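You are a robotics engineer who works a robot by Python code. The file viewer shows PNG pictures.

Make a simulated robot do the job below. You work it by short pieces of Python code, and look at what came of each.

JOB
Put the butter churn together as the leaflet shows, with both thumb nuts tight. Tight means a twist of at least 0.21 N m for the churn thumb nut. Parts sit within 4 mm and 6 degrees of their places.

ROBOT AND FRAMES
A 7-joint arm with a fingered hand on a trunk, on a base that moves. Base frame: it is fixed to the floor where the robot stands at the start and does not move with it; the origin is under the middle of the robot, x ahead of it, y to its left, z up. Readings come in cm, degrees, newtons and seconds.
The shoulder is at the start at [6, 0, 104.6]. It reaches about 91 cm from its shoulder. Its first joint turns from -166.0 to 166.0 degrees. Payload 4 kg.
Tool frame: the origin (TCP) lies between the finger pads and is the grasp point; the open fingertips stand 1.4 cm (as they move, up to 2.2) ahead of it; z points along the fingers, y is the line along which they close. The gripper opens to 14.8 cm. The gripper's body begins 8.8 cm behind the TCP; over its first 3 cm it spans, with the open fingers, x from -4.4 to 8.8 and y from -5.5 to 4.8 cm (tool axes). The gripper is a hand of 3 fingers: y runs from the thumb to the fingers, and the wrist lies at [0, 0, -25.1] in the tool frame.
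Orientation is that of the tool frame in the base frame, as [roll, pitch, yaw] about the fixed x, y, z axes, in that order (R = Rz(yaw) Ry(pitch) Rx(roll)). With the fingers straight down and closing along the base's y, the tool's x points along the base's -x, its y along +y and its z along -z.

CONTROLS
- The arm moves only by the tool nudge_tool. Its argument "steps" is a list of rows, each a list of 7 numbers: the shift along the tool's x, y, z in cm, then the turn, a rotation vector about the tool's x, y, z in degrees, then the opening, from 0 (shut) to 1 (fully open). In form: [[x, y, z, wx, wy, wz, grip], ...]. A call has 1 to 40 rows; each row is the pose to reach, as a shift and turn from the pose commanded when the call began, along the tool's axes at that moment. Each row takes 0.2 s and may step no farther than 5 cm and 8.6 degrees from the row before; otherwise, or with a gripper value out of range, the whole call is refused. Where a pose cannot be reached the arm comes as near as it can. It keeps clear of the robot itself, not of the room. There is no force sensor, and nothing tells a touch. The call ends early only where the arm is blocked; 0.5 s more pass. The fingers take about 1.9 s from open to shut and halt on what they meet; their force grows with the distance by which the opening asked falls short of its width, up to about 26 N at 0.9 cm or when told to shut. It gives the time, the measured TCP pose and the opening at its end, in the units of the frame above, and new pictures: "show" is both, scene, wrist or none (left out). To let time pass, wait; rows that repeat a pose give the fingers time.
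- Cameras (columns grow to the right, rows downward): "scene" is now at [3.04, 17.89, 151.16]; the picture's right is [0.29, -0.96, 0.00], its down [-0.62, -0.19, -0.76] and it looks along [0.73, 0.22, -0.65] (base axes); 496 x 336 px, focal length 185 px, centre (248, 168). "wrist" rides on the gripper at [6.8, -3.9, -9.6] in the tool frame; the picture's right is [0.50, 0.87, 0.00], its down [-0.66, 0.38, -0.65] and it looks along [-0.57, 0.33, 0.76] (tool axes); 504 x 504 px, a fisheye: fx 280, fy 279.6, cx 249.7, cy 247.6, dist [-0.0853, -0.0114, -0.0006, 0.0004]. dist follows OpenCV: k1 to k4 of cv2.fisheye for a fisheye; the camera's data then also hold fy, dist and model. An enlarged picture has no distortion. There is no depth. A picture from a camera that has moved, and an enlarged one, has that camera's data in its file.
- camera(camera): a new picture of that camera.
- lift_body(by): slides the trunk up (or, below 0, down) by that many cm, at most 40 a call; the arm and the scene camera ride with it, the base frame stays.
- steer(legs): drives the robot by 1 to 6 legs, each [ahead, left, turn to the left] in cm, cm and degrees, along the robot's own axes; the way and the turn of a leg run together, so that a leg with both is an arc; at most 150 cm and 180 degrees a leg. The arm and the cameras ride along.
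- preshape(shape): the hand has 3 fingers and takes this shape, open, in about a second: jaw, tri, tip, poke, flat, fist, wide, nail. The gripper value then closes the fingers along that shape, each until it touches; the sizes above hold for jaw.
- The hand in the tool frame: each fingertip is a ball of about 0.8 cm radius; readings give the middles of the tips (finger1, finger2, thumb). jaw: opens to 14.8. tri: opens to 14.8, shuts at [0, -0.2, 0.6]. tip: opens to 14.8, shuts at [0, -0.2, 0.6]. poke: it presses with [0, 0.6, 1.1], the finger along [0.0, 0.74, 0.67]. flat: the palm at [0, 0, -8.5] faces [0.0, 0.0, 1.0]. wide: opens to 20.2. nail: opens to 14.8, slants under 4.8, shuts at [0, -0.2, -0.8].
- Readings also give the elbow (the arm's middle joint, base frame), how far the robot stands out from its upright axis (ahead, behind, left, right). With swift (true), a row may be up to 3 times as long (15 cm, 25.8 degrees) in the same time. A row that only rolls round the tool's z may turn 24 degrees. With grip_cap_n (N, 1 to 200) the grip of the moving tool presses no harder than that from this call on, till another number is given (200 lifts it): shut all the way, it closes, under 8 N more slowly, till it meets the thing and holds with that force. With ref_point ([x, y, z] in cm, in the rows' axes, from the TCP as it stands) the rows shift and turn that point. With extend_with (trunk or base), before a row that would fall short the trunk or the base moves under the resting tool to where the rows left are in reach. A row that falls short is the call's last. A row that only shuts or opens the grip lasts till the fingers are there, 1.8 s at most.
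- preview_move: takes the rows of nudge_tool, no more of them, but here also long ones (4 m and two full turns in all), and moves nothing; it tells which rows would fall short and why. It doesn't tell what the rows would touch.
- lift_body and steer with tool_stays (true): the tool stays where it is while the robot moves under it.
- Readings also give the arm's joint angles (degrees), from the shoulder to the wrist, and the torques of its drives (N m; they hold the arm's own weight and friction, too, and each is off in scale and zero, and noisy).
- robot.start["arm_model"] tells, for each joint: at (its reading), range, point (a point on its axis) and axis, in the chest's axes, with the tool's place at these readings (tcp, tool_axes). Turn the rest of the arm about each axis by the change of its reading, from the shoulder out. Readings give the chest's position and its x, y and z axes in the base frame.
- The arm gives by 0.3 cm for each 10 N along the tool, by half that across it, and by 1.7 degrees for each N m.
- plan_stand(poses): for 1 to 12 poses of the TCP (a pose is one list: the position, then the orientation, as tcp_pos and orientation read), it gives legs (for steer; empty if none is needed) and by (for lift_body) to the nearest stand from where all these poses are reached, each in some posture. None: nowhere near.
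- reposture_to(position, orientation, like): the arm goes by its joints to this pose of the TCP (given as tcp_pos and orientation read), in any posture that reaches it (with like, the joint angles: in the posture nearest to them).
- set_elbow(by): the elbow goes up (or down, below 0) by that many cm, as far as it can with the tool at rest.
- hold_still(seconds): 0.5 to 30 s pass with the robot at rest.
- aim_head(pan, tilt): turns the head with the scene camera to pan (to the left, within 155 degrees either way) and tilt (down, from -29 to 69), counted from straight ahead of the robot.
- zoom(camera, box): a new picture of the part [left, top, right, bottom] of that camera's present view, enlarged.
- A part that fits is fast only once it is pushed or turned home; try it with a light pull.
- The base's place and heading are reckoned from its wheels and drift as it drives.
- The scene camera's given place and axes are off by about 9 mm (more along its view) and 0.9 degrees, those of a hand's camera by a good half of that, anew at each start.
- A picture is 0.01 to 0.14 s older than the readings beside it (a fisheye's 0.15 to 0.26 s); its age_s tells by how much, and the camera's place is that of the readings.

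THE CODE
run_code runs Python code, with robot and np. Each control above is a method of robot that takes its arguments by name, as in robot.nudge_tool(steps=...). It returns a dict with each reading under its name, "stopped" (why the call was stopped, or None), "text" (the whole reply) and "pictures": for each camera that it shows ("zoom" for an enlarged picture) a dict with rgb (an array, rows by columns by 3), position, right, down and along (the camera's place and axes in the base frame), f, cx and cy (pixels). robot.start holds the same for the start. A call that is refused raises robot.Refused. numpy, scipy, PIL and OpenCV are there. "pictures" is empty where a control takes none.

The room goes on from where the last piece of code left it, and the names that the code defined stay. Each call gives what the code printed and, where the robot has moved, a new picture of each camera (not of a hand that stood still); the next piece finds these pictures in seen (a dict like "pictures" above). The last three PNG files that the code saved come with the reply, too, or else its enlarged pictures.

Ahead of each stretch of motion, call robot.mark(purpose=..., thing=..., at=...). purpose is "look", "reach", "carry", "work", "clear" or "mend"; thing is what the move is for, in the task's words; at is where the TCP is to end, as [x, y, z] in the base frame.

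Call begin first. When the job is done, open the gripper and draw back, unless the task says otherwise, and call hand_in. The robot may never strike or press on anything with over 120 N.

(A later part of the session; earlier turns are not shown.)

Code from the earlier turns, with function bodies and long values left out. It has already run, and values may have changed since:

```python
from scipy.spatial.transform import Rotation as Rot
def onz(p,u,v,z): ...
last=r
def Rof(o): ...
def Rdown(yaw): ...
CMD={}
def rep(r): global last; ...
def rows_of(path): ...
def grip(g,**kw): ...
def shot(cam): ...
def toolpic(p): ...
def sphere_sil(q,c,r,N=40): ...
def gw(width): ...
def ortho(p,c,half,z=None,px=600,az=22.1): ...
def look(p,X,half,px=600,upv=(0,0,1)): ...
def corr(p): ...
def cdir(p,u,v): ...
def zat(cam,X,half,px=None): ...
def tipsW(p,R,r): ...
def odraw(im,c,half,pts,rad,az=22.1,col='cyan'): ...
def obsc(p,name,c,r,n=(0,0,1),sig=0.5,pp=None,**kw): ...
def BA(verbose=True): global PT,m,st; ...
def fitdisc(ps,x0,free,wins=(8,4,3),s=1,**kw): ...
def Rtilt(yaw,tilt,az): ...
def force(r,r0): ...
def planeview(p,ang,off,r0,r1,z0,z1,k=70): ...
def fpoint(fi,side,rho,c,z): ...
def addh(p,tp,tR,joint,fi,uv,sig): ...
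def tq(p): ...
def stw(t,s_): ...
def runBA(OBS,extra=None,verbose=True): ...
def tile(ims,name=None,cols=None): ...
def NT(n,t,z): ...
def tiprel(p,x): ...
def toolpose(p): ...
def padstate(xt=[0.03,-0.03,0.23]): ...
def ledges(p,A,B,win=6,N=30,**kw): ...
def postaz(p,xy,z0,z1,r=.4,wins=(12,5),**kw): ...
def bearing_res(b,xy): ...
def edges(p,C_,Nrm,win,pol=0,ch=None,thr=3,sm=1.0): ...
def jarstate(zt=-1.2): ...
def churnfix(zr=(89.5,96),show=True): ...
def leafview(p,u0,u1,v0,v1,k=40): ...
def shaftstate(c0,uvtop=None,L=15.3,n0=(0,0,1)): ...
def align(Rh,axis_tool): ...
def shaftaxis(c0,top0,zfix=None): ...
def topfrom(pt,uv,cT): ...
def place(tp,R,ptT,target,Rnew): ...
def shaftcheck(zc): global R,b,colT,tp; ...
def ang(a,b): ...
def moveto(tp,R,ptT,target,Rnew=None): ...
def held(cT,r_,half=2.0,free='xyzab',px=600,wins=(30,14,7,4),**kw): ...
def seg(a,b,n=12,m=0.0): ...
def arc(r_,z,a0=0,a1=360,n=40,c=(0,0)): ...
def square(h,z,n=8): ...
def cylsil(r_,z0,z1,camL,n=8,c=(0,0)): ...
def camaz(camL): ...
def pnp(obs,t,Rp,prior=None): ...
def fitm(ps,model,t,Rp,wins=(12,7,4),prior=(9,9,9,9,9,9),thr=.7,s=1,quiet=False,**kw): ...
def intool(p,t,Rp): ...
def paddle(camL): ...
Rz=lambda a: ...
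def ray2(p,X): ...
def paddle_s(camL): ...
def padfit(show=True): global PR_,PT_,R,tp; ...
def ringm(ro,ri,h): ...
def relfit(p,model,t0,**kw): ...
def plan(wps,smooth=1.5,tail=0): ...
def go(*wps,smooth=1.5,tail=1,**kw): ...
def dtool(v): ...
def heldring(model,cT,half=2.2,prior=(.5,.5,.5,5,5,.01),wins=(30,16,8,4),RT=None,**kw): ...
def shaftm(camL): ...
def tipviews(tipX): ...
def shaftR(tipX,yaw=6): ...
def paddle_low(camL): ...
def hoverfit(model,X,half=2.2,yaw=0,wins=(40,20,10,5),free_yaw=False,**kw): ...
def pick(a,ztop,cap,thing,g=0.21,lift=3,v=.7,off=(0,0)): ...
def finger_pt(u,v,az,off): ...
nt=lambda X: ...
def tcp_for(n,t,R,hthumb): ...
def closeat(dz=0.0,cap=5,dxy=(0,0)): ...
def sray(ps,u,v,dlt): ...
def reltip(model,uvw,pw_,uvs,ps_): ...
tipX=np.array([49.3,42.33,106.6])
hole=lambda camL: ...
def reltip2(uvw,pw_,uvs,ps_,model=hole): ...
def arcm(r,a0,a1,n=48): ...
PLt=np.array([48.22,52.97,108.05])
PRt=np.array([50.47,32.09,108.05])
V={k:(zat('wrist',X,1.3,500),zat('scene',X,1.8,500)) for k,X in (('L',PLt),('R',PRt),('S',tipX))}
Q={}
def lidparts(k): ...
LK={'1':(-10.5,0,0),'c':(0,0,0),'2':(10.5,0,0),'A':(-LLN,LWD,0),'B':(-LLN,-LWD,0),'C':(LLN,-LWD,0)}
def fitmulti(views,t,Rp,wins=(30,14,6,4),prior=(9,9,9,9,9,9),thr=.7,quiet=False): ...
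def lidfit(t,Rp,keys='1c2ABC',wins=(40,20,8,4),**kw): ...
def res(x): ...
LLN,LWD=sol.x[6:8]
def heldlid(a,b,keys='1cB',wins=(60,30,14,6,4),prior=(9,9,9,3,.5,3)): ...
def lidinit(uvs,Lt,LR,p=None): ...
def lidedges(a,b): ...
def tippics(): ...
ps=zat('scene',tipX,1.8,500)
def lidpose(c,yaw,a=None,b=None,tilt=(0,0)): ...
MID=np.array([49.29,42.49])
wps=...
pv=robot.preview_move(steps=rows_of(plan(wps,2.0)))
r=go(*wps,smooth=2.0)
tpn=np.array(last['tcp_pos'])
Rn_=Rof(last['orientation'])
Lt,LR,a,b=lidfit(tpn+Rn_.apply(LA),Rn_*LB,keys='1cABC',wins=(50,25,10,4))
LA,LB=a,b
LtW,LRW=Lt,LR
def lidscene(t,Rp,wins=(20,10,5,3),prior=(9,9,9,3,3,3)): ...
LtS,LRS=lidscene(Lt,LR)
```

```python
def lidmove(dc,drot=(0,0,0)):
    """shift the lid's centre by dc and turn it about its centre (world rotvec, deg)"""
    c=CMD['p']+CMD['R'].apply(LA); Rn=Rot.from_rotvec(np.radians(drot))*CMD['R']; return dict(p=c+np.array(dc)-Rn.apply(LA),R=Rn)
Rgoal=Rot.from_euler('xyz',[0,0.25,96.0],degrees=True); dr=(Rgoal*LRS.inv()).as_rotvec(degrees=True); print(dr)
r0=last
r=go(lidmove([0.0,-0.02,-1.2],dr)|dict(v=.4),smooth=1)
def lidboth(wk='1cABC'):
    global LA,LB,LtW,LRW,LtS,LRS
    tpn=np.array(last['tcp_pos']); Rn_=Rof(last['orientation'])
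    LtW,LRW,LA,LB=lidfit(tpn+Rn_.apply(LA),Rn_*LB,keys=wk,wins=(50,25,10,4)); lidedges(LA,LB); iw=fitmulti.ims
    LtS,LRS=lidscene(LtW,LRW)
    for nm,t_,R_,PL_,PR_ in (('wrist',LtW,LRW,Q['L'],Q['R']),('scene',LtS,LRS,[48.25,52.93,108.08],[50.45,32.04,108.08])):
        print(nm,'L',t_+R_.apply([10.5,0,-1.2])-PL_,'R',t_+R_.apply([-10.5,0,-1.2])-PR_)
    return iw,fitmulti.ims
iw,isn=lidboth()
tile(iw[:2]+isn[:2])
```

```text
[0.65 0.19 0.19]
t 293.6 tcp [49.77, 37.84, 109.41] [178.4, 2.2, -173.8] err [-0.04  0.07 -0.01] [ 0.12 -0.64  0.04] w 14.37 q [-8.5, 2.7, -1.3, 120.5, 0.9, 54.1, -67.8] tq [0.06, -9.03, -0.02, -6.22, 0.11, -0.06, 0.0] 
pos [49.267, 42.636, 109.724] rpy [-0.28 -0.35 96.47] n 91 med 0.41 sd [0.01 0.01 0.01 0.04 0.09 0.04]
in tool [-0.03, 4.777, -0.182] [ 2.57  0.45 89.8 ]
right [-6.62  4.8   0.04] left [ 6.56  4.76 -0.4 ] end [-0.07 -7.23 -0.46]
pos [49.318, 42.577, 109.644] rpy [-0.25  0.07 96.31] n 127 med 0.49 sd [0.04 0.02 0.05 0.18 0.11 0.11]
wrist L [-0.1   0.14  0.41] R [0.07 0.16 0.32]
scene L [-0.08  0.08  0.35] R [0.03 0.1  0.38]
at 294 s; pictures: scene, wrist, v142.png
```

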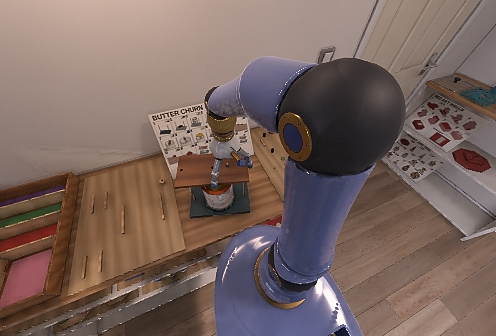

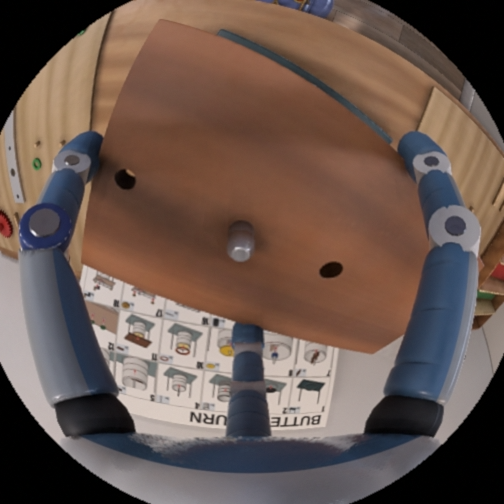

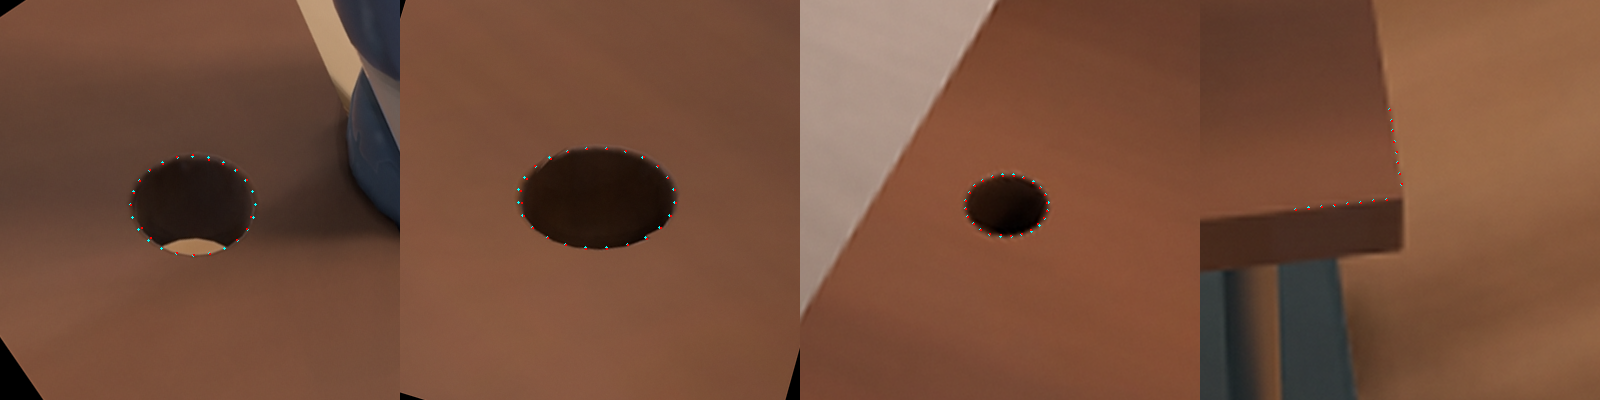

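```python
r0=last
w1=lidmove([0.02,-0.11,-0.1],[0,0,-0.33])
r=go(w1|dict(T=1.5),dict(d=[0,0,-.65],v=.2),smooth=.5)
print(force(r,r0))
iw,isn=lidboth()
tile(iw[:2]+isn[:2])
```

```text
t 295.5 tcp [49.57, 37.81, 108.76] [178.4, 2.1, -174.0] err [-0.24  0.15  0.09] [ 0.11 -0.54  0.17] w 14.37 q [-8.4, 3.1, -1.3, 121.4, 0.9, 52.9, -67.8] tq [-0.14, -9.24, 0.11, -6.27, 0.02, -0.08, 0.02] 
[-0.11  0.13 -0.27]
pos [49.229, 42.639, 109.017] rpy [-0.22  0.09 96.07] n 92 med 0.34 sd [0.01 0.01 0.01 0.03 0.09 0.04]
in tool [-0.032, 4.782, -0.176] [ 2.85  0.16 89.83]
right [-6.62  4.8   0.04] left [ 6.55  4.77 -0.4 ] end [-0.07 -7.23 -0.53]
pos [49.304, 42.477, 108.975] rpy [-0.2  -0.09 96.12] n 128 med 0.54 sd [0.04 0.02 0.06 0.2  0.11 0.12]
wrist L [-0.06  0.15 -0.38] R [-0.04  0.15 -0.31]
scene L [-0.06 -0.01 -0.29] R [-0.02 -0.   -0.32]
at 295 s; pictures: scene, wrist, v143.png
```

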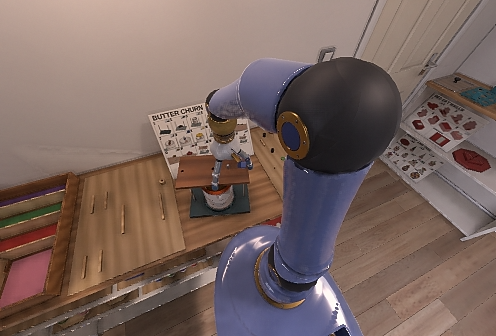

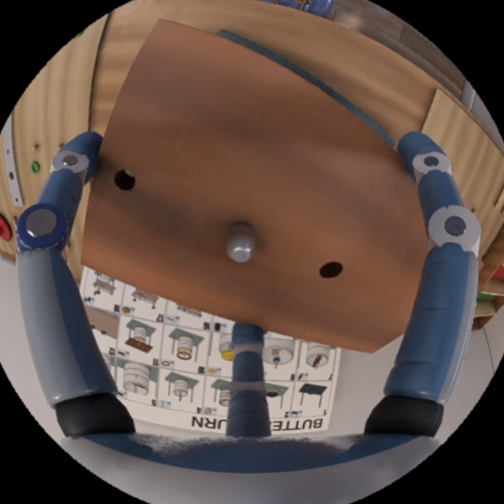

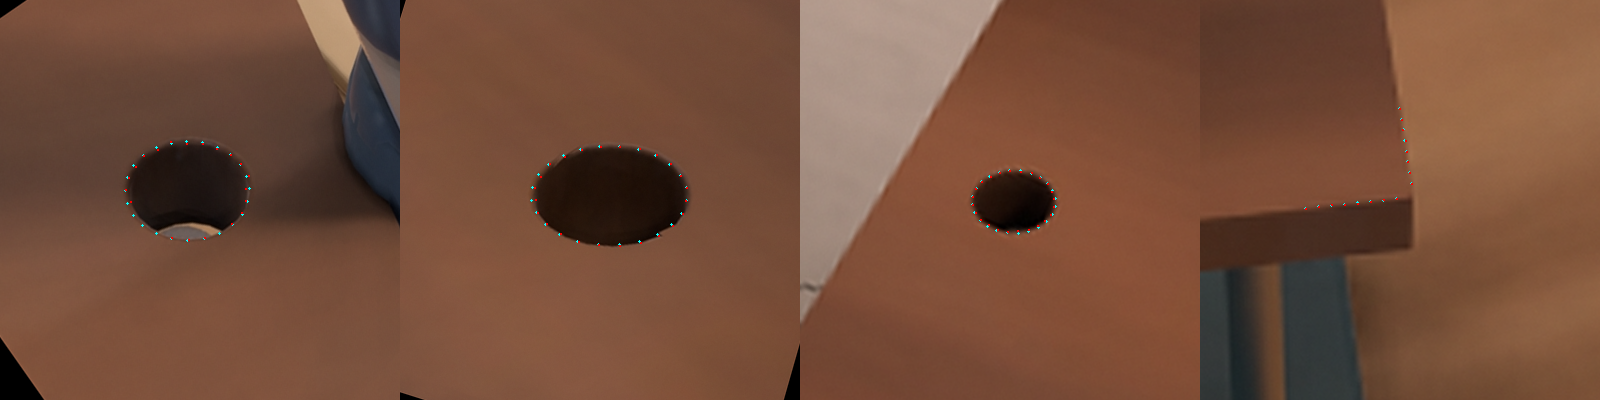

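```python
r0=last
r=go(dict(d=[0.04,0,-1.0],v=.35),dict(d=[0,0,-1.7],v=.45),smooth=.8)
print(force(r,r0))
iw,isn=lidboth()
tile([zat('wrist',LtW,1.6,500),zat('wrist',LtW+LRW.apply([-10.5,0,.5]),1.8,500),zat('scene',LtS,2,500),zat('scene',LtS+LRS.apply([10.5,0,.5]),2,500)],cols=4)
```

```text
t 297.8 tcp [49.81, 37.73, 106.18] [178.4, 2.1, -174.0] err [-0.04  0.07  0.21] [ 0.11 -0.54  0.17] w 14.41 q [-8.2, 5.7, -1.4, 123.6, 1.1, 48.0, -68.2] tq [0.65, -9.84, -0.31, -6.08, 0.0, -0.16, -0.06] 
[-0.41  0.45 -0.08]
pos [49.354, 42.597, 106.315] rpy [-0.18  0.2  96.04] n 88 med 0.43 sd [0.01 0.01 0.01 0.04 0.09 0.04]
in tool [-0.028, 4.794, -0.161] [ 2.98  0.15 89.84]
right [-6.62  4.81  0.07] left [ 6.56  4.78 -0.39] end [-0.06 -7.21 -0.54]
pos [49.439, 42.419, 106.292] rpy [-0.11  0.43 96.06] n 119 med 0.53 sd [0.04 0.02 0.07 0.2  0.12 0.12]
wrist L [ 0.07  0.1  -3.1 ] R [ 0.08  0.1  -2.99]
scene L [ 0.08 -0.08 -3.07] R [ 0.1  -0.07 -2.91]
at 298 s; pictures: scene, wrist, v144.png
```

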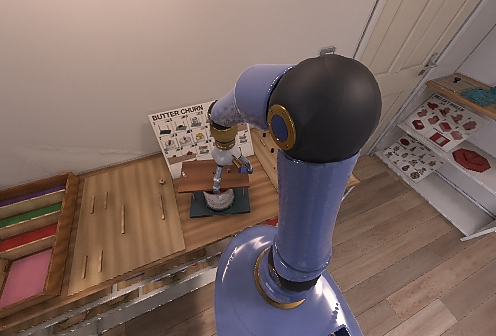

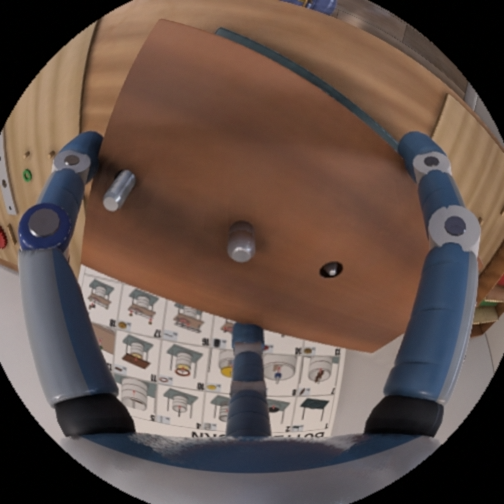

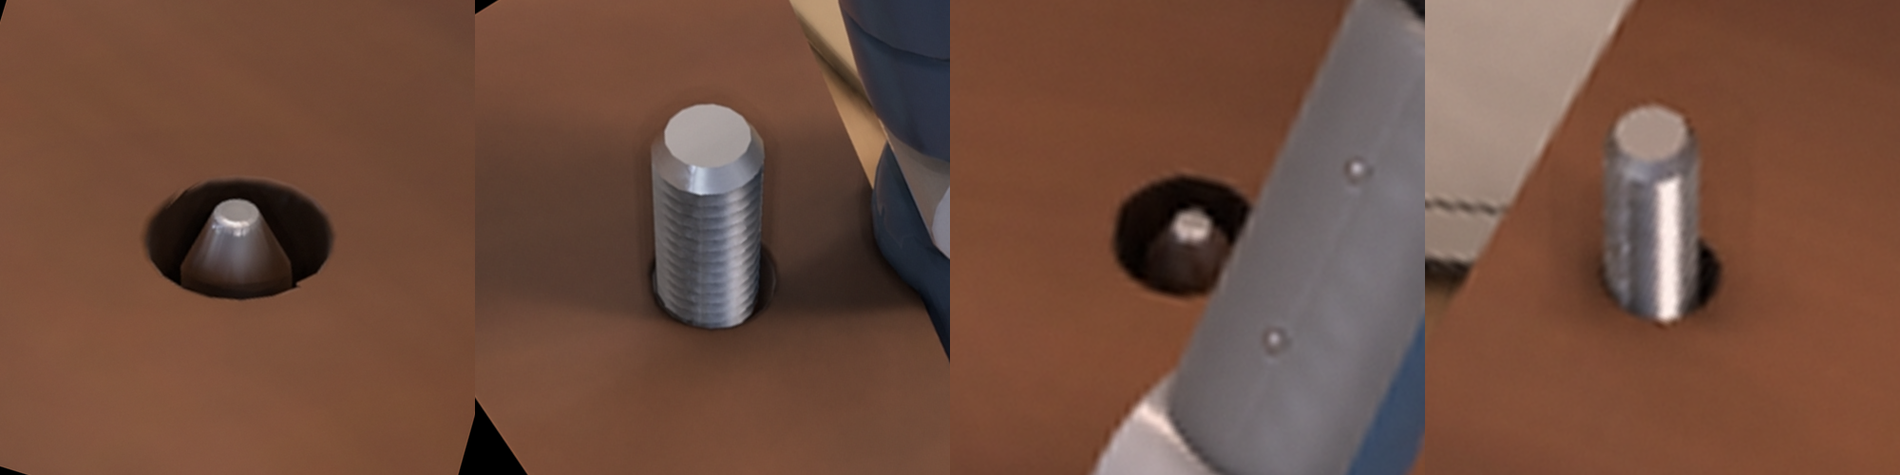

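```python
w=shot('wrist'); tp,Rt=toolpose(w)
print('post top in tool',Rt.inv().apply(LtW+LRW.apply([-10.5,0,0])+[0,0,108.14-(LtW+LRW.apply([-10.5,0,0]))[2]]-tp))
tile([planeview(w,270,0.9,3,10,-9,2,k=70),planeview(w,270,0.0,3,10,-9,2,k=70)])
```

```text
post top in tool [-0.13 -5.65 -2.28]
at 298 s; pictures: v145.png
```

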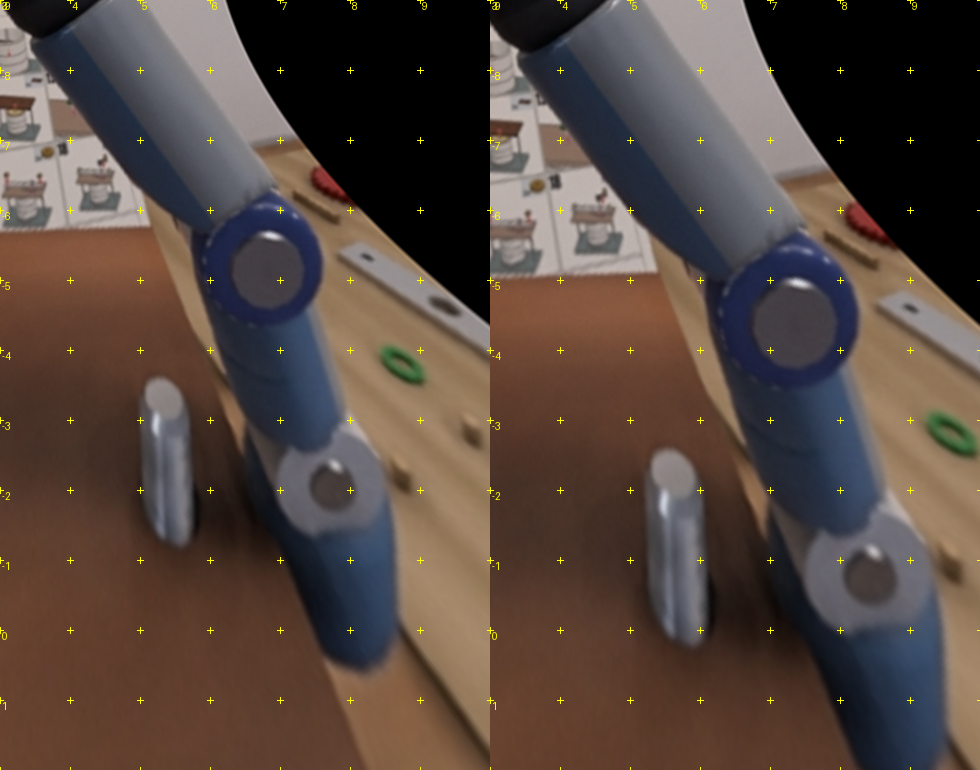

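```python
r0=last
r=go(dict(d=[-0.04,0.03,-0.8],v=.22),smooth=.6)
print(force(r,r0))
iw,isn=lidboth()
tile([zat('wrist',LtW+[0,0,.4],1.6,500),zat('scene',LtS+[0,0,.4],2,500)],cols=4)
```

```text
t 299.5 tcp [49.8, 37.81, 105.25] [178.4, 2.1, -174.0] err [-0.01  0.12  0.08] [ 0.11 -0.54  0.17] w 14.33 q [-8.3, 6.6, -1.3, 124.5, 1.1, 46.3, -68.2] tq [-0.08, -9.68, 0.04, -5.79, 0.1, -0.09, 0.0] 
[ 0.62 -0.59  0.54]
pos [49.374, 42.478, 105.448] rpy [-0.07  0.47 96.3 ] n 88 med 0.28 sd [0.01 0.01 0.01 0.03 0.1  0.04]
in tool [-0.023, 4.803, -0.16] [ 3.25  0.01 89.81]
right [-6.61  4.82  0.08] left [ 6.56  4.79 -0.4 ] end [-0.07 -7.2  -0.59]
pos [49.387, 42.442, 105.395] rpy [-0.16  0.78 96.06] n 120 med 0.54 sd [0.05 0.02 0.08 0.22 0.13 0.13]
wrist L [ 0.04 -0.03 -4.02] R [ 0.14 -0.02 -3.81]
scene L [ 0.03 -0.06 -4.03] R [ 0.05 -0.05 -3.74]
at 299 s; pictures: scene, wrist, v146.png
```

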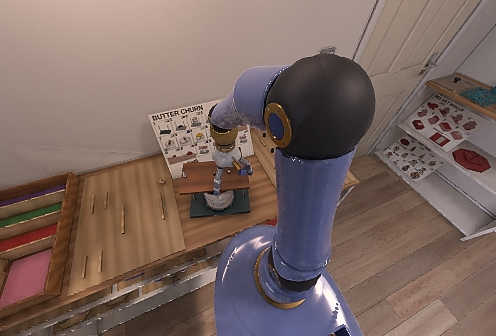

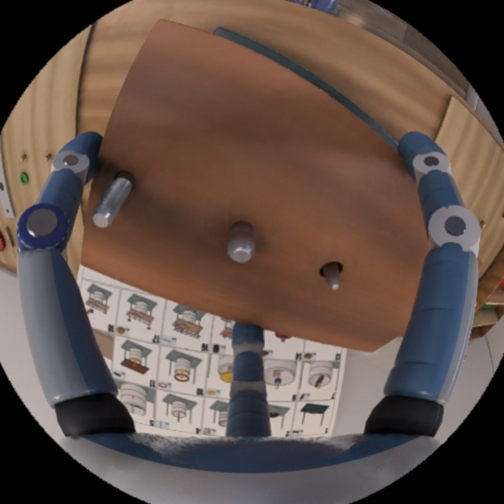

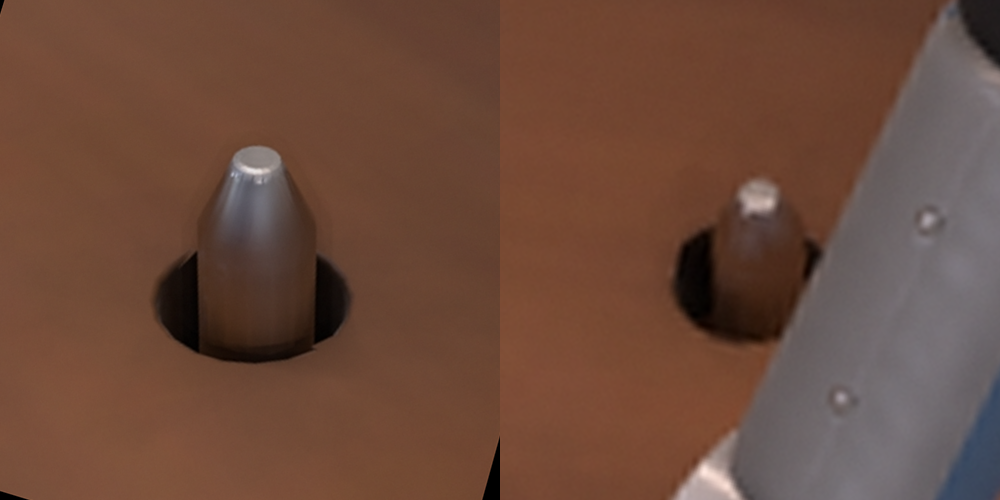

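```python
r0=last
r=go(lidmove([-0.03,0.03,-2.0],[0.45,0.05,0])|dict(v=.45),smooth=.8)
print(force(r,r0))
iw,isn=lidboth()
w=shot('wrist')
tile([planeview(w,270,0.0,3,10,-9,2,k=60),zat('scene',LtS+[0,0,-2],14,700)])
```

```text
t 301.4 tcp [49.84, 37.78, 103.25] [178.1, 2.2, -174.1] err [0.06 0.06 0.11] [-0.03 -0.66  0.08] w 14.4 q [-8.1, 8.8, -1.2, 125.9, 1.7, 42.5, -68.6] tq [-0.75, -8.9, 0.79, -5.52, 0.5, -0.56, -0.05] 
[-0.7  -2.92  3.79]
pos [49.398, 42.541, 103.415] rpy [-0.14  0.04 95.98] n 78 med 0.27 sd [0.01 0.01 0.01 0.04 0.11 0.04]
in tool [-0.023, 4.784, -0.139] [ 3.2  -0.01 89.81]
right [-6.61  4.8   0.1 ] left [ 6.56  4.77 -0.37] end [-0.07 -7.22 -0.57]
pos [49.452, 42.492, 103.392] rpy [-0.14  0.26 95.95] n 116 med 0.48 sd [0.04 0.02 0.06 0.2  0.11 0.11]
wrist L [ 0.12  0.05 -5.97] R [ 0.11  0.05 -5.92]
scene L [ 0.12  0.   -5.94] R [ 0.09  0.   -5.84]
at 301 s; pictures: scene, wrist, v147.png
```

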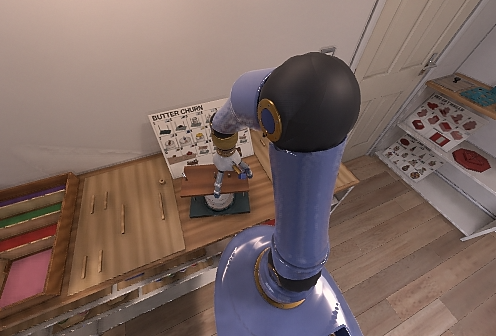

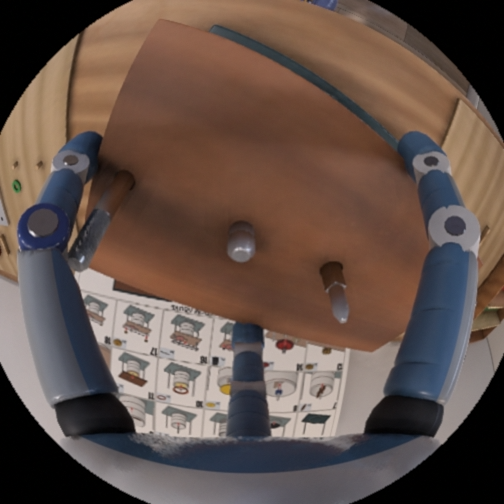

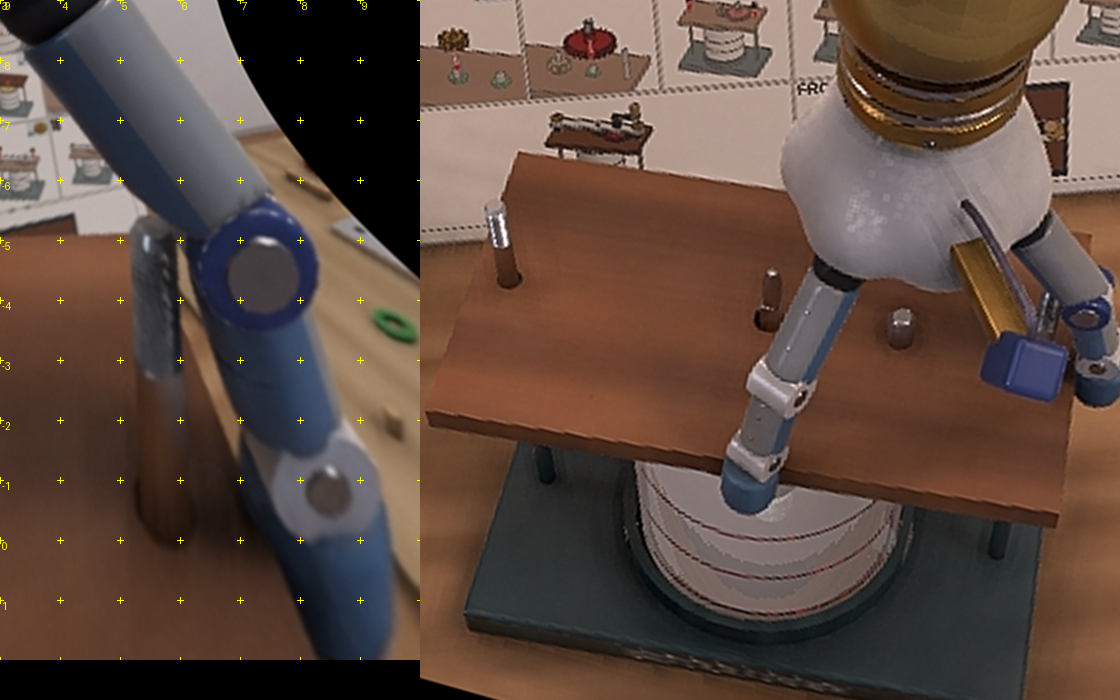

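```python
robot.mark(purpose='clear',thing='wooden lid',at=[49.8,37.6,111.5])
r=grip(0.86)
r=go(dict(d=[0,-.2,2],v=1.0),dict(d=[0,0,5.8],v=2.2),dict(d=[0,0,.6],v=.6))
Lt,LR,a,b=lidfit(np.r_[MID,103.2],Rz(96),keys='ABCD',wins=(40,20,8,4)); ims=fitmulti.ims
Ls,LRs=lidscene(Lt,LR)
STUD=Lt+LR.apply([-5.1,0,1.9])
V2={k:(zat('wrist',X,1.6,450),zat('scene',X,2.0,450)) for k,X in (('S',tipX-[0,0,.7]),('T',STUD-[0,0,.5]),('R',PRt),('L',PLt))}
tile([V2[k][0] for k in 'STRL']+[V2[k][1] for k in 'STRL'],cols=4)
```

```text
t 302.9 tcp [49.93, 37.87, 103.16] [177.9, 1.8, -174.2] err [0.15 0.15 0.02] [ 0.12 -0.24 -0.02] w 17.35 q [-7.9, 9.1, -1.2, 125.7, 2.1, 42.8, -69.1] tq [0.01, -8.99, -0.11, -4.86, 0.03, 0.01, -0.03] 
tips [[8.19, 4.68, -0.11], [-8.18, 4.69, -0.23], [0.01, -9.5, -0.15]]
t 304.8 tcp [49.75, 37.44, 111.6] [177.9, 1.8, -174.1] err [-0.03 -0.08  0.06] [ 0.12 -0.24  0.08] w 17.36 q [-7.4, 1.0, -1.2, 118.3, 1.5, 58.3, -68.8] tq [0.32, -7.11, -0.12, -5.98, 0.02, 0.03, -0.04] 
pos [49.413, 42.486, 103.417] rpy [-0.13 -0.03 96.23] n 64 med 0.3 sd [0.01 0.01 0.01 0.06 0.07 0.03]
in tool [0.161, 4.732, 8.426] [ 2.92 -0.26 89.75]
pos [49.421, 42.435, 103.135] rpy [-0.   0.1 96. ] n 115 med 0.53 sd [0.05 0.02 0.07 0.23 0.13 0.13]
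at 305 s; pictures: scene, wrist, v148.png
```

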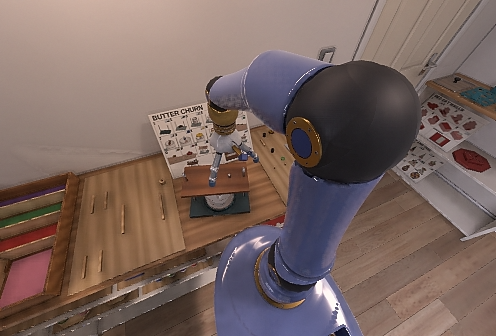

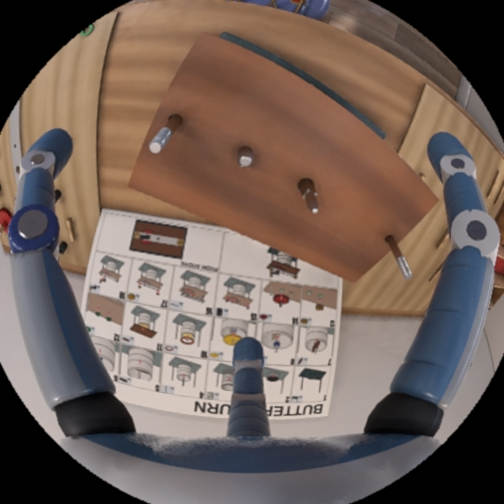

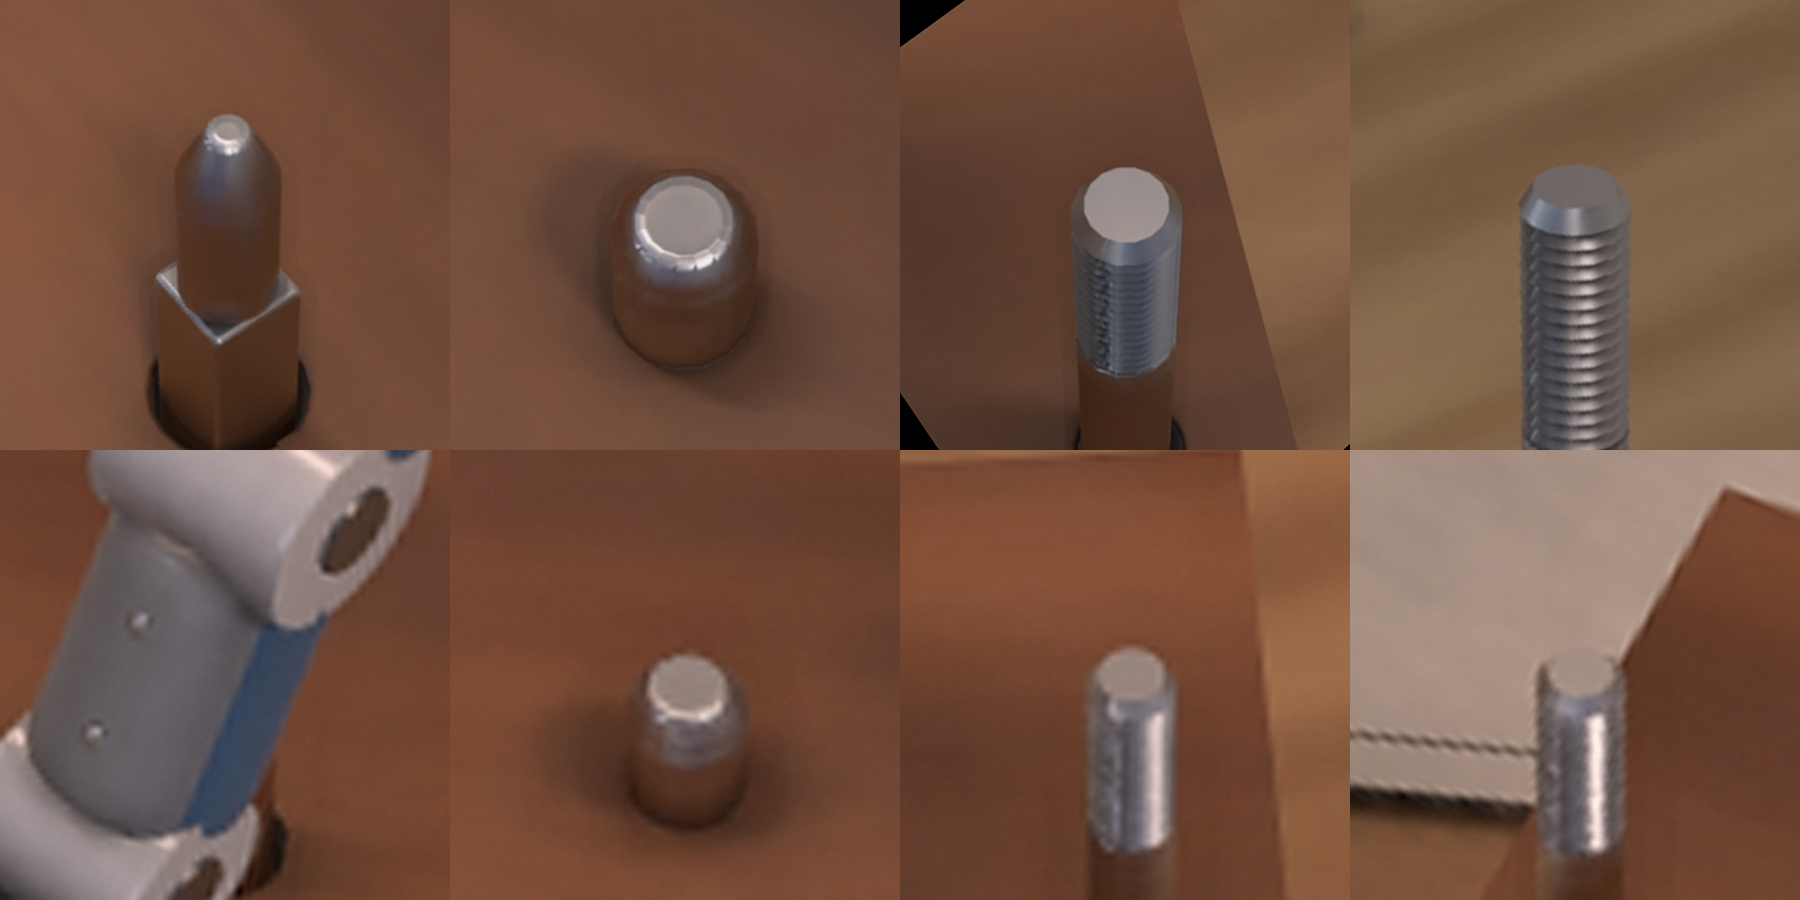

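```python
print('stud top scene on z', [ (z,onz(corr(V2['T'][1]),238,233,z)) for z in (104.6,104.75,104.9)], 'lid',Ls+LRs.apply([-5.1,0,0]))
pw=V2['T'][0]; 
for z in (1.5,1.6,1.7): print(z, LR.inv().apply(onz(corr(pw),234,216,Lt[2]+z)-Lt))
pw=V2['S'][0]; zs=Lt[2]+1.55
c=[onz(corr(pw),*uv,zs) for uv in ((156,276),(218,341),(300,291))]
print([LR.inv().apply(x-Lt) for x in c], 'yaw',np.degrees(np.arctan2(*(c[2]-c[0])[1::-1]))%90-45, np.linalg.norm(c[2]-c[0]))
G1X=np.array([49.39,10.51,87.27]); G2X=np.array([73.09,12.45,87.34])
tile([zat('scene',G1X,4,500),zat('scene',G2X,6,500),zat('wrist',G1X,4,500)])
```

```text
stud top scene on z [(104.6, array([ 50.04,  37.31, 104.6 ])), (104.75, array([ 49.94,  37.29, 104.75])), (104.9, array([ 49.83,  37.27, 104.9 ]))] lid [ 49.95  37.36 103.14]
1.5 [-5.15 -0.05  1.5 ]
1.6 [-5.17 -0.01  1.6 ]
1.7 [-5.2   0.03  1.7 ]
[array([0.33, 0.41, 1.55]), array([-0.41,  0.38,  1.55]), array([-0.42, -0.37,  1.55])] yaw 7.573611563004945 1.078221961545536
at 305 s; pictures: v149.png
```

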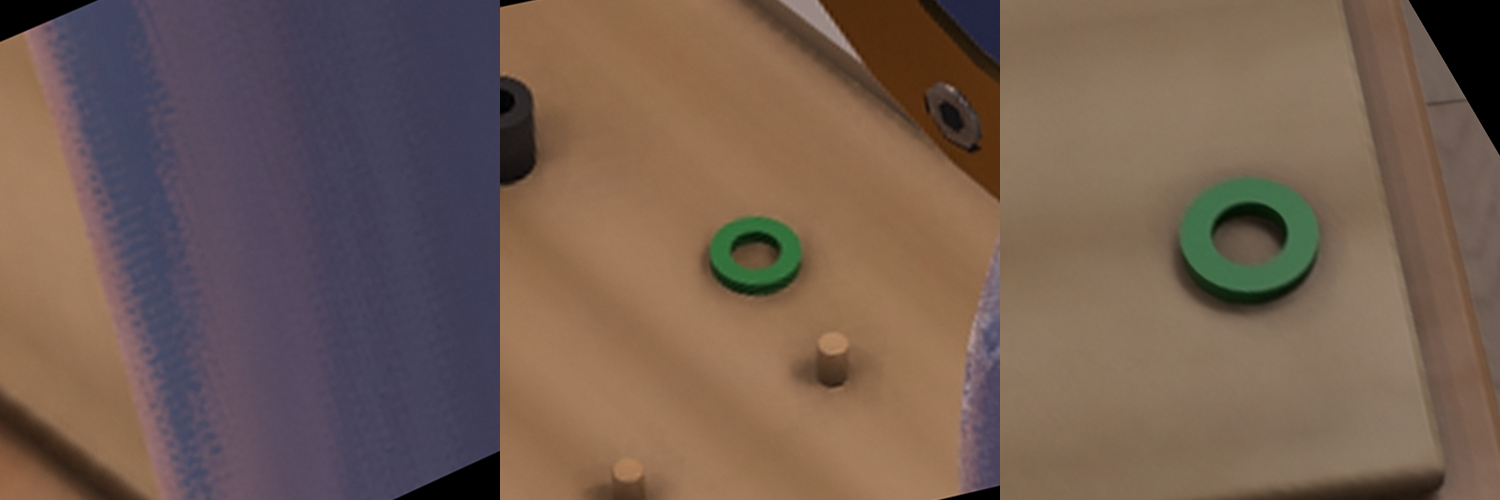

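```python
STUD=np.array([49.93,37.33,104.75]); LIDZ=103.15
robot.mark(purpose='reach',thing='first green washer',at=[49.4,10.5,87.0])
r=robot.preshape(shape='nail'); CMD['g']=1.0; rep(r)
ph=G1X+[0,0,2.2]
wps=[dict(p=[50,25,111],R=Rdown(140),g=.7,w=8.3),dict(p=[49.8,15,103],R=Rdown(85),g=.4,w=8.3),dict(p=ph+[0,0,2.5],R=Rdown(36),g=.23,w=8.3),dict(p=ph+[0,0,.7],v=1.2),dict(p=ph,v=.5)]
pv=robot.preview_move(steps=rows_of(plan(wps))); print(pv['text'])
if 'every row is in reach' in pv['text']:
    r=go(*wps); print(r['fingertips'])
    wash=ringm(1.1,.6,.35)
    a,t,Rw=hoverfit(wash,G1X,half=2.0)
    w=shot('wrist')
    tile([fitm.ims[0],planeview(w,270,0.9,0,7.5,-8,2,k=60),zat('scene',G1X+[0,0,2],6,600)])
```

```text
t 305.7 tcp [49.77, 37.44, 111.57] [177.9, 1.7, -174.0] err [-0.01 -0.08  0.03] [ 0.11 -0.14  0.18] w 14.77 q [-7.4, 1.1, -1.2, 118.2, 1.5, 58.3, -68.8] tq [0.04, -7.68, -0.04, -5.66, 0.01, -0.02, -0.01] 
every row is in reach
fingertips at the last pose, as now bent (base frame): [[57.6, 11.4, 88.9], [46.1, 3.1, 88.8], [44.6, 17.2, 88.8]]
t 310.6 tcp [49.44, 10.66, 89.31] [-180.0, -0.7, 36.1] err [ 0.05  0.15 -0.16] [ 0.41 -0.57  0.1 ] w 3.25 q [23.7, 28.0, -17.9, 135.0, 26.9, 19.7, 10.5] tq [0.33, -11.26, -0.77, -2.41, 0.09, -0.03, -0.04] 
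[[2.08, 1.28, -0.82], [-2.21, 1.26, -0.75], [0.0, -2.45, -0.82]]
pos [49.248, 10.519, 87.377] rpy [-0.  0. -0.] n 104 med 1.05 sd [0.01 0.02 0.03 0.01 0.01 0.01]
in tool [-0.228, -0.105, 2.002]
at 311 s; pictures: scene, wrist, v150.png
```

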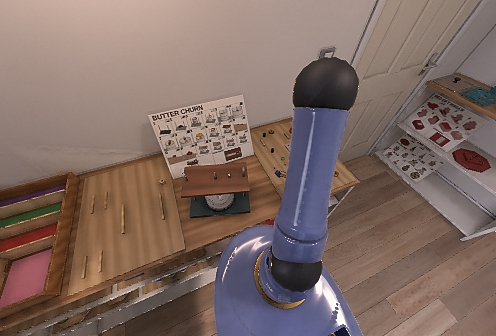

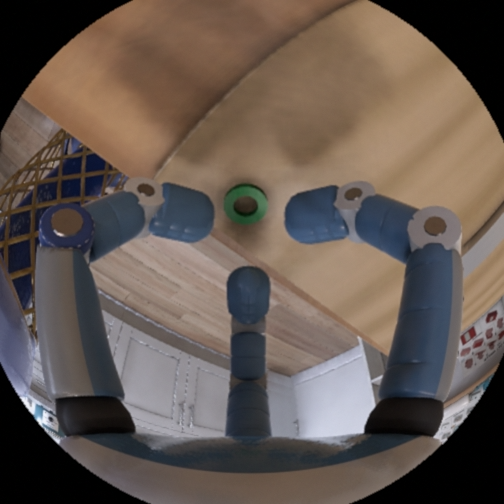

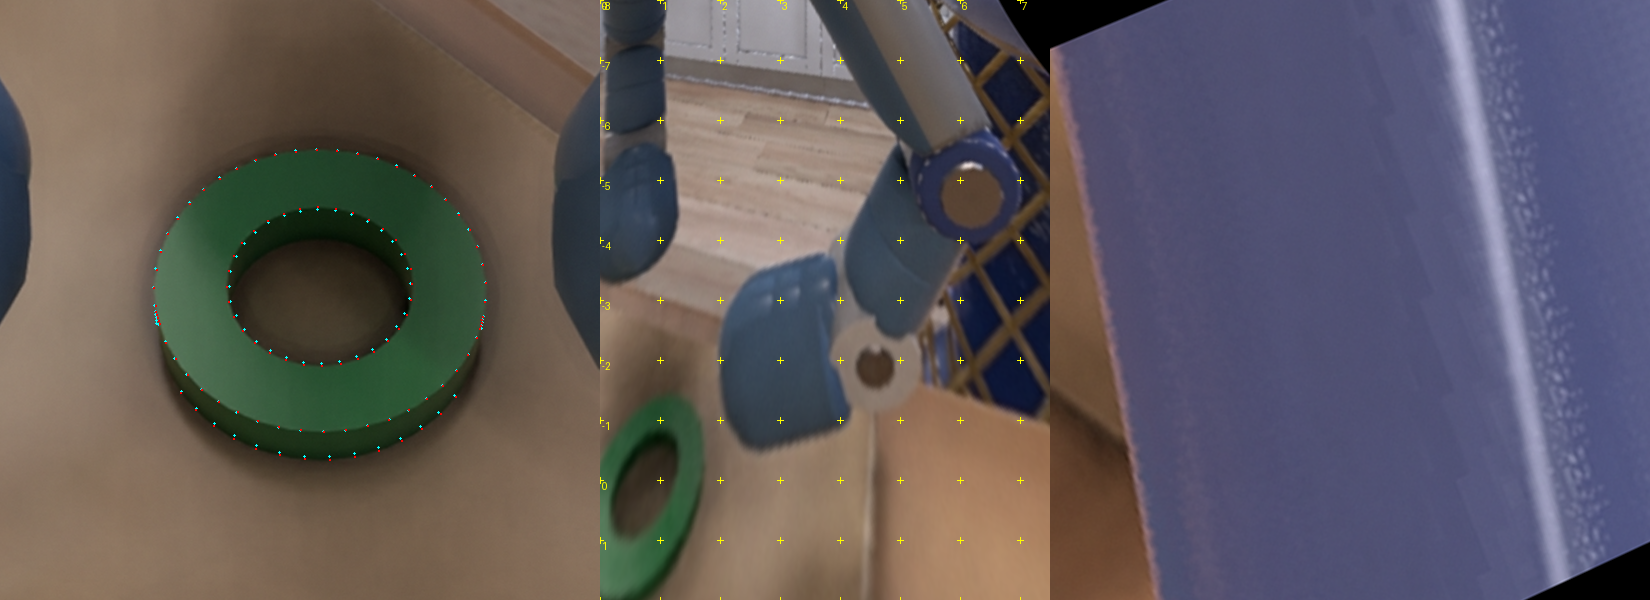

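```python
wash=ringm(1.1,.616,.4)
a,t,Rw=hoverfit(wash,t,half=2.0)
tp,Rt=toolpose(hoverfit.p); tipw=[tp+Rt.apply(f) for f in last['fingertips']]
Z=[zat('wrist',x,1.6) for x in tipw]
tile([look(Z[0],tipw[0],1.5,500),look(Z[1],tipw[1],1.5,500),look(Z[2],tipw[2],1.5,500),planeview(Z[2],270,0.0,1,5,-2.5,1,k=140),planeview(Z[0],30,0.0,1,5,-2.5,1,k=140)],cols=3)
```

```text
pos [49.248, 10.509, 87.376] rpy [-0.  0. -0.] n 104 med 0.33 sd [0.01 0.02 0.03 0.01 0.01 0.01]
in tool [-0.234, -0.097, 2.003]
at 311 s; pictures: v151.png
```

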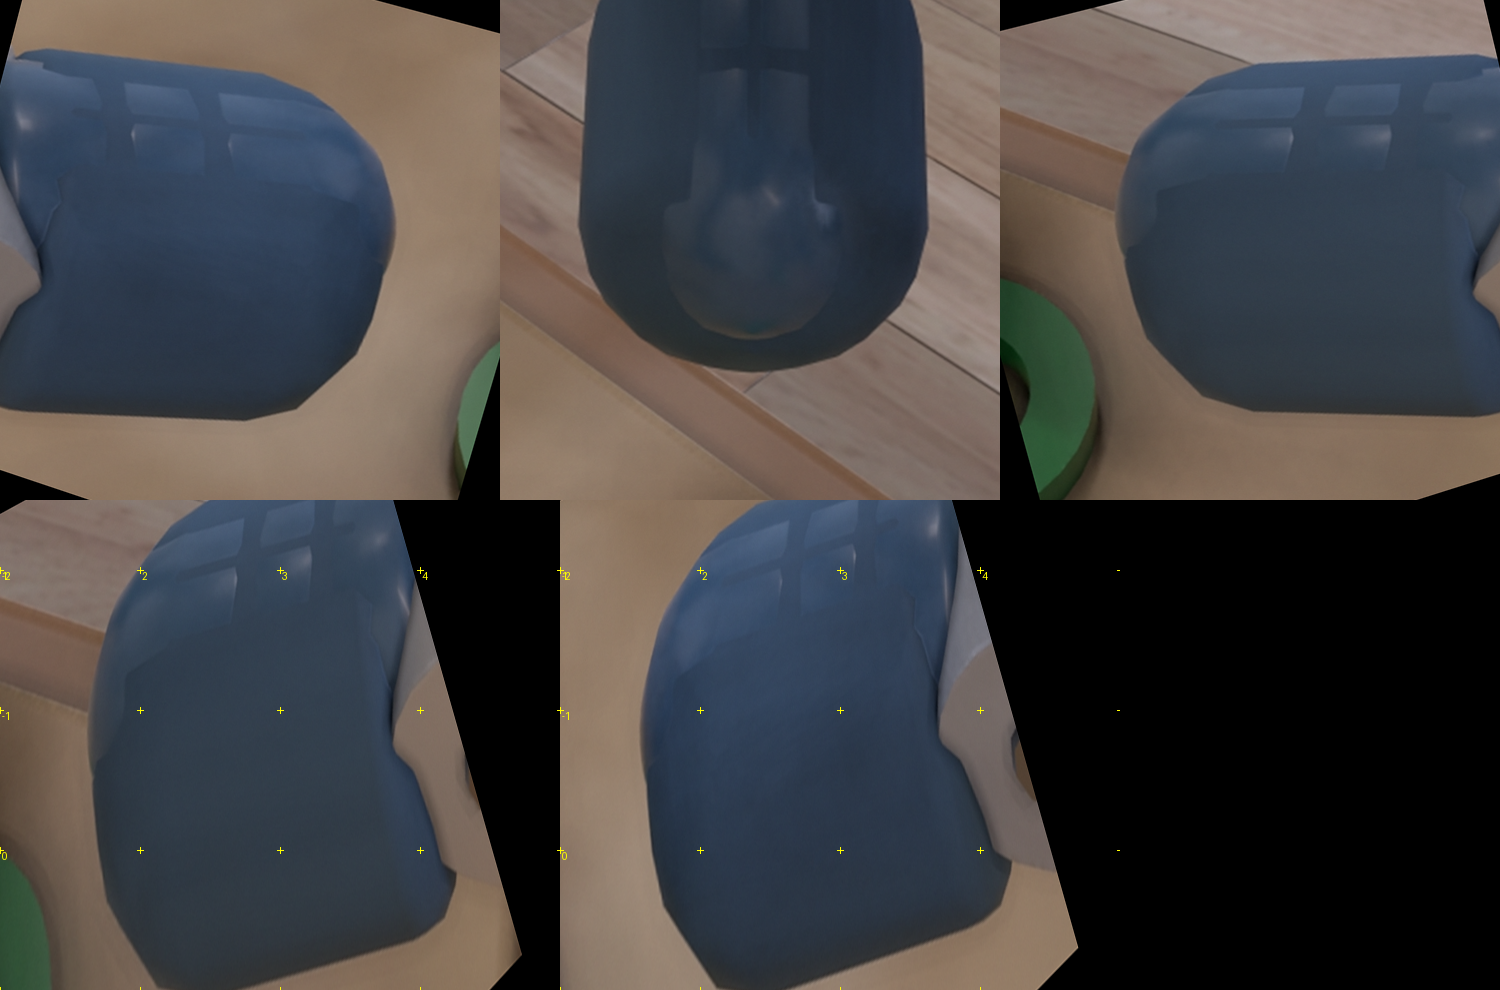

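```python
r0=last
d=dtool([a[0],a[1],0])
r=go(dict(d=d+[0,0,-1.2],v=.6),dict(d=[0,0,-1.25],v=.4),smooth=1)
print(force(r,r0),r['fingertips'])
a,t,Rw=hoverfit(wash,t,half=2.0); im=fitm.ims[0]
tp,Rt=toolpose(hoverfit.p); tipw=[tp+Rt.apply(f) for f in last['fingertips']]
tile([im,zat('wrist',tipw[1],1.8,600),zat('wrist',tipw[2],1.8,600)])
```

```text
t 312.5 tcp [49.25, 10.6, 87.13] [-180.0, -0.7, 36.1] err [0.11 0.15 0.11] [ 0.41 -0.57  0.1 ] w 3.28 q [27.5, 31.7, -13.6, 135.1, 29.7, 15.5, 7.7] tq [0.49, -10.96, -0.58, -2.29, 0.1, -0.05, -0.05] 
[-0.17 -0.11  1.33] [[2.08, 1.28, -0.82], [-2.21, 1.26, -0.75], [0.0, -2.45, -0.82]]
pos [49.198, 10.446, 87.382] rpy [-0.  0. -0.] n 104 med 0.29 sd [0.01 0.02 0.02 0.01 0.01 0.01]
in tool [-0.11, 0.082, -0.386]
at 313 s; pictures: scene, wrist, v152.png
```

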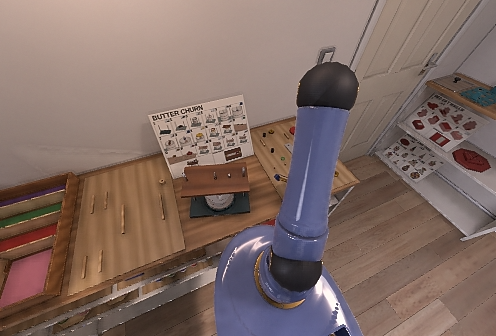

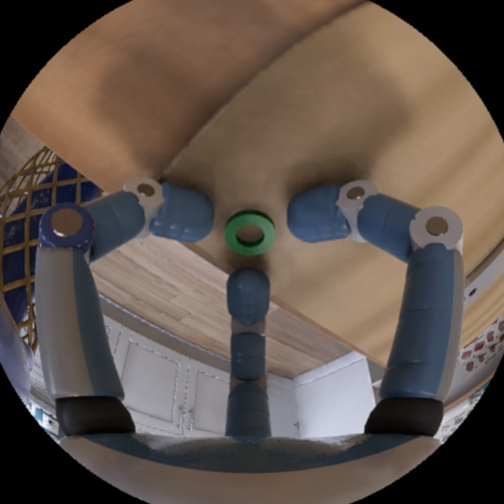

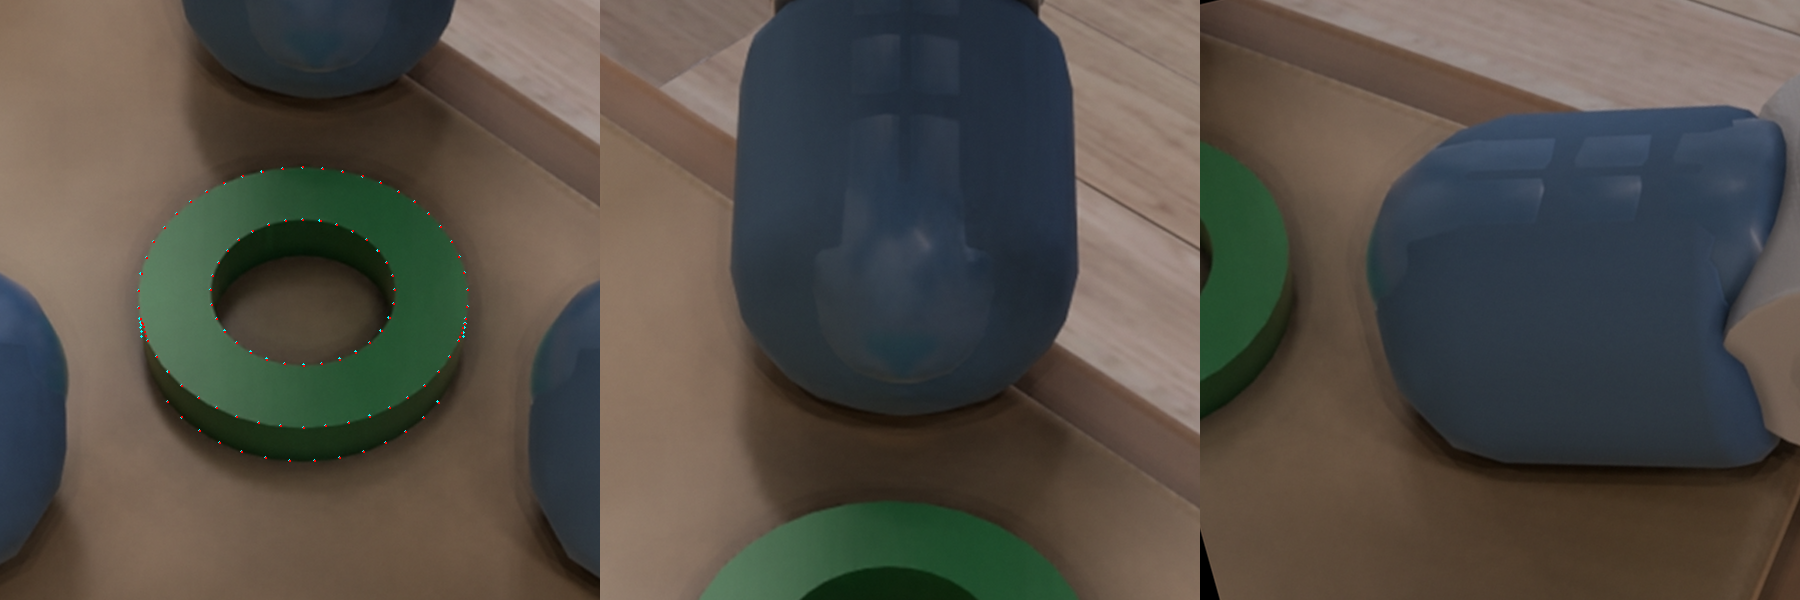

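```python
r1=last; w0=shot('wrist'); Z0=zat('wrist',tipw[1],1.8)
r=go(dict(d=dtool([-0.08,0.06,0.25]),v=.25),smooth=.3)
print(force(r,r1),force(r,r0),r['fingertips'])
a,t,Rw=hoverfit(wash,t,half=2.0); im=fitm.ims[0]
tp,Rt=toolpose(hoverfit.p); tipw=[tp+Rt.apply(f) for f in last['fingertips']]
tile([im,zat('wrist',tipw[1],1.8,600),zat('wrist',tipw[2],1.8,600)])
```

```text
t 313.4 tcp [49.15, 10.42, 86.83] [-180.0, -0.7, 36.1] err [0.04 0.06 0.06] [ 0.41 -0.57  0.1 ] w 3.28 q [28.4, 32.2, -13.0, 135.1, 29.9, 15.0, 7.0] tq [0.61, -11.0, -0.59, -2.35, 0.09, -0.05, -0.02] 
[ 0.01  0.05 -0.22] [-0.15 -0.06  1.1 ] [[2.08, 1.28, -0.82], [-2.21, 1.26, -0.75], [0.0, -2.45, -0.82]]
pos [49.256, 10.349, 87.493] rpy [-0.  0. -0.] n 104 med 0.36 sd [0.01 0.02 0.02 0.01 0.01 0.01]
in tool [0.083, 0.002, -0.684]
at 313 s; pictures: scene, wrist, v153.png
```

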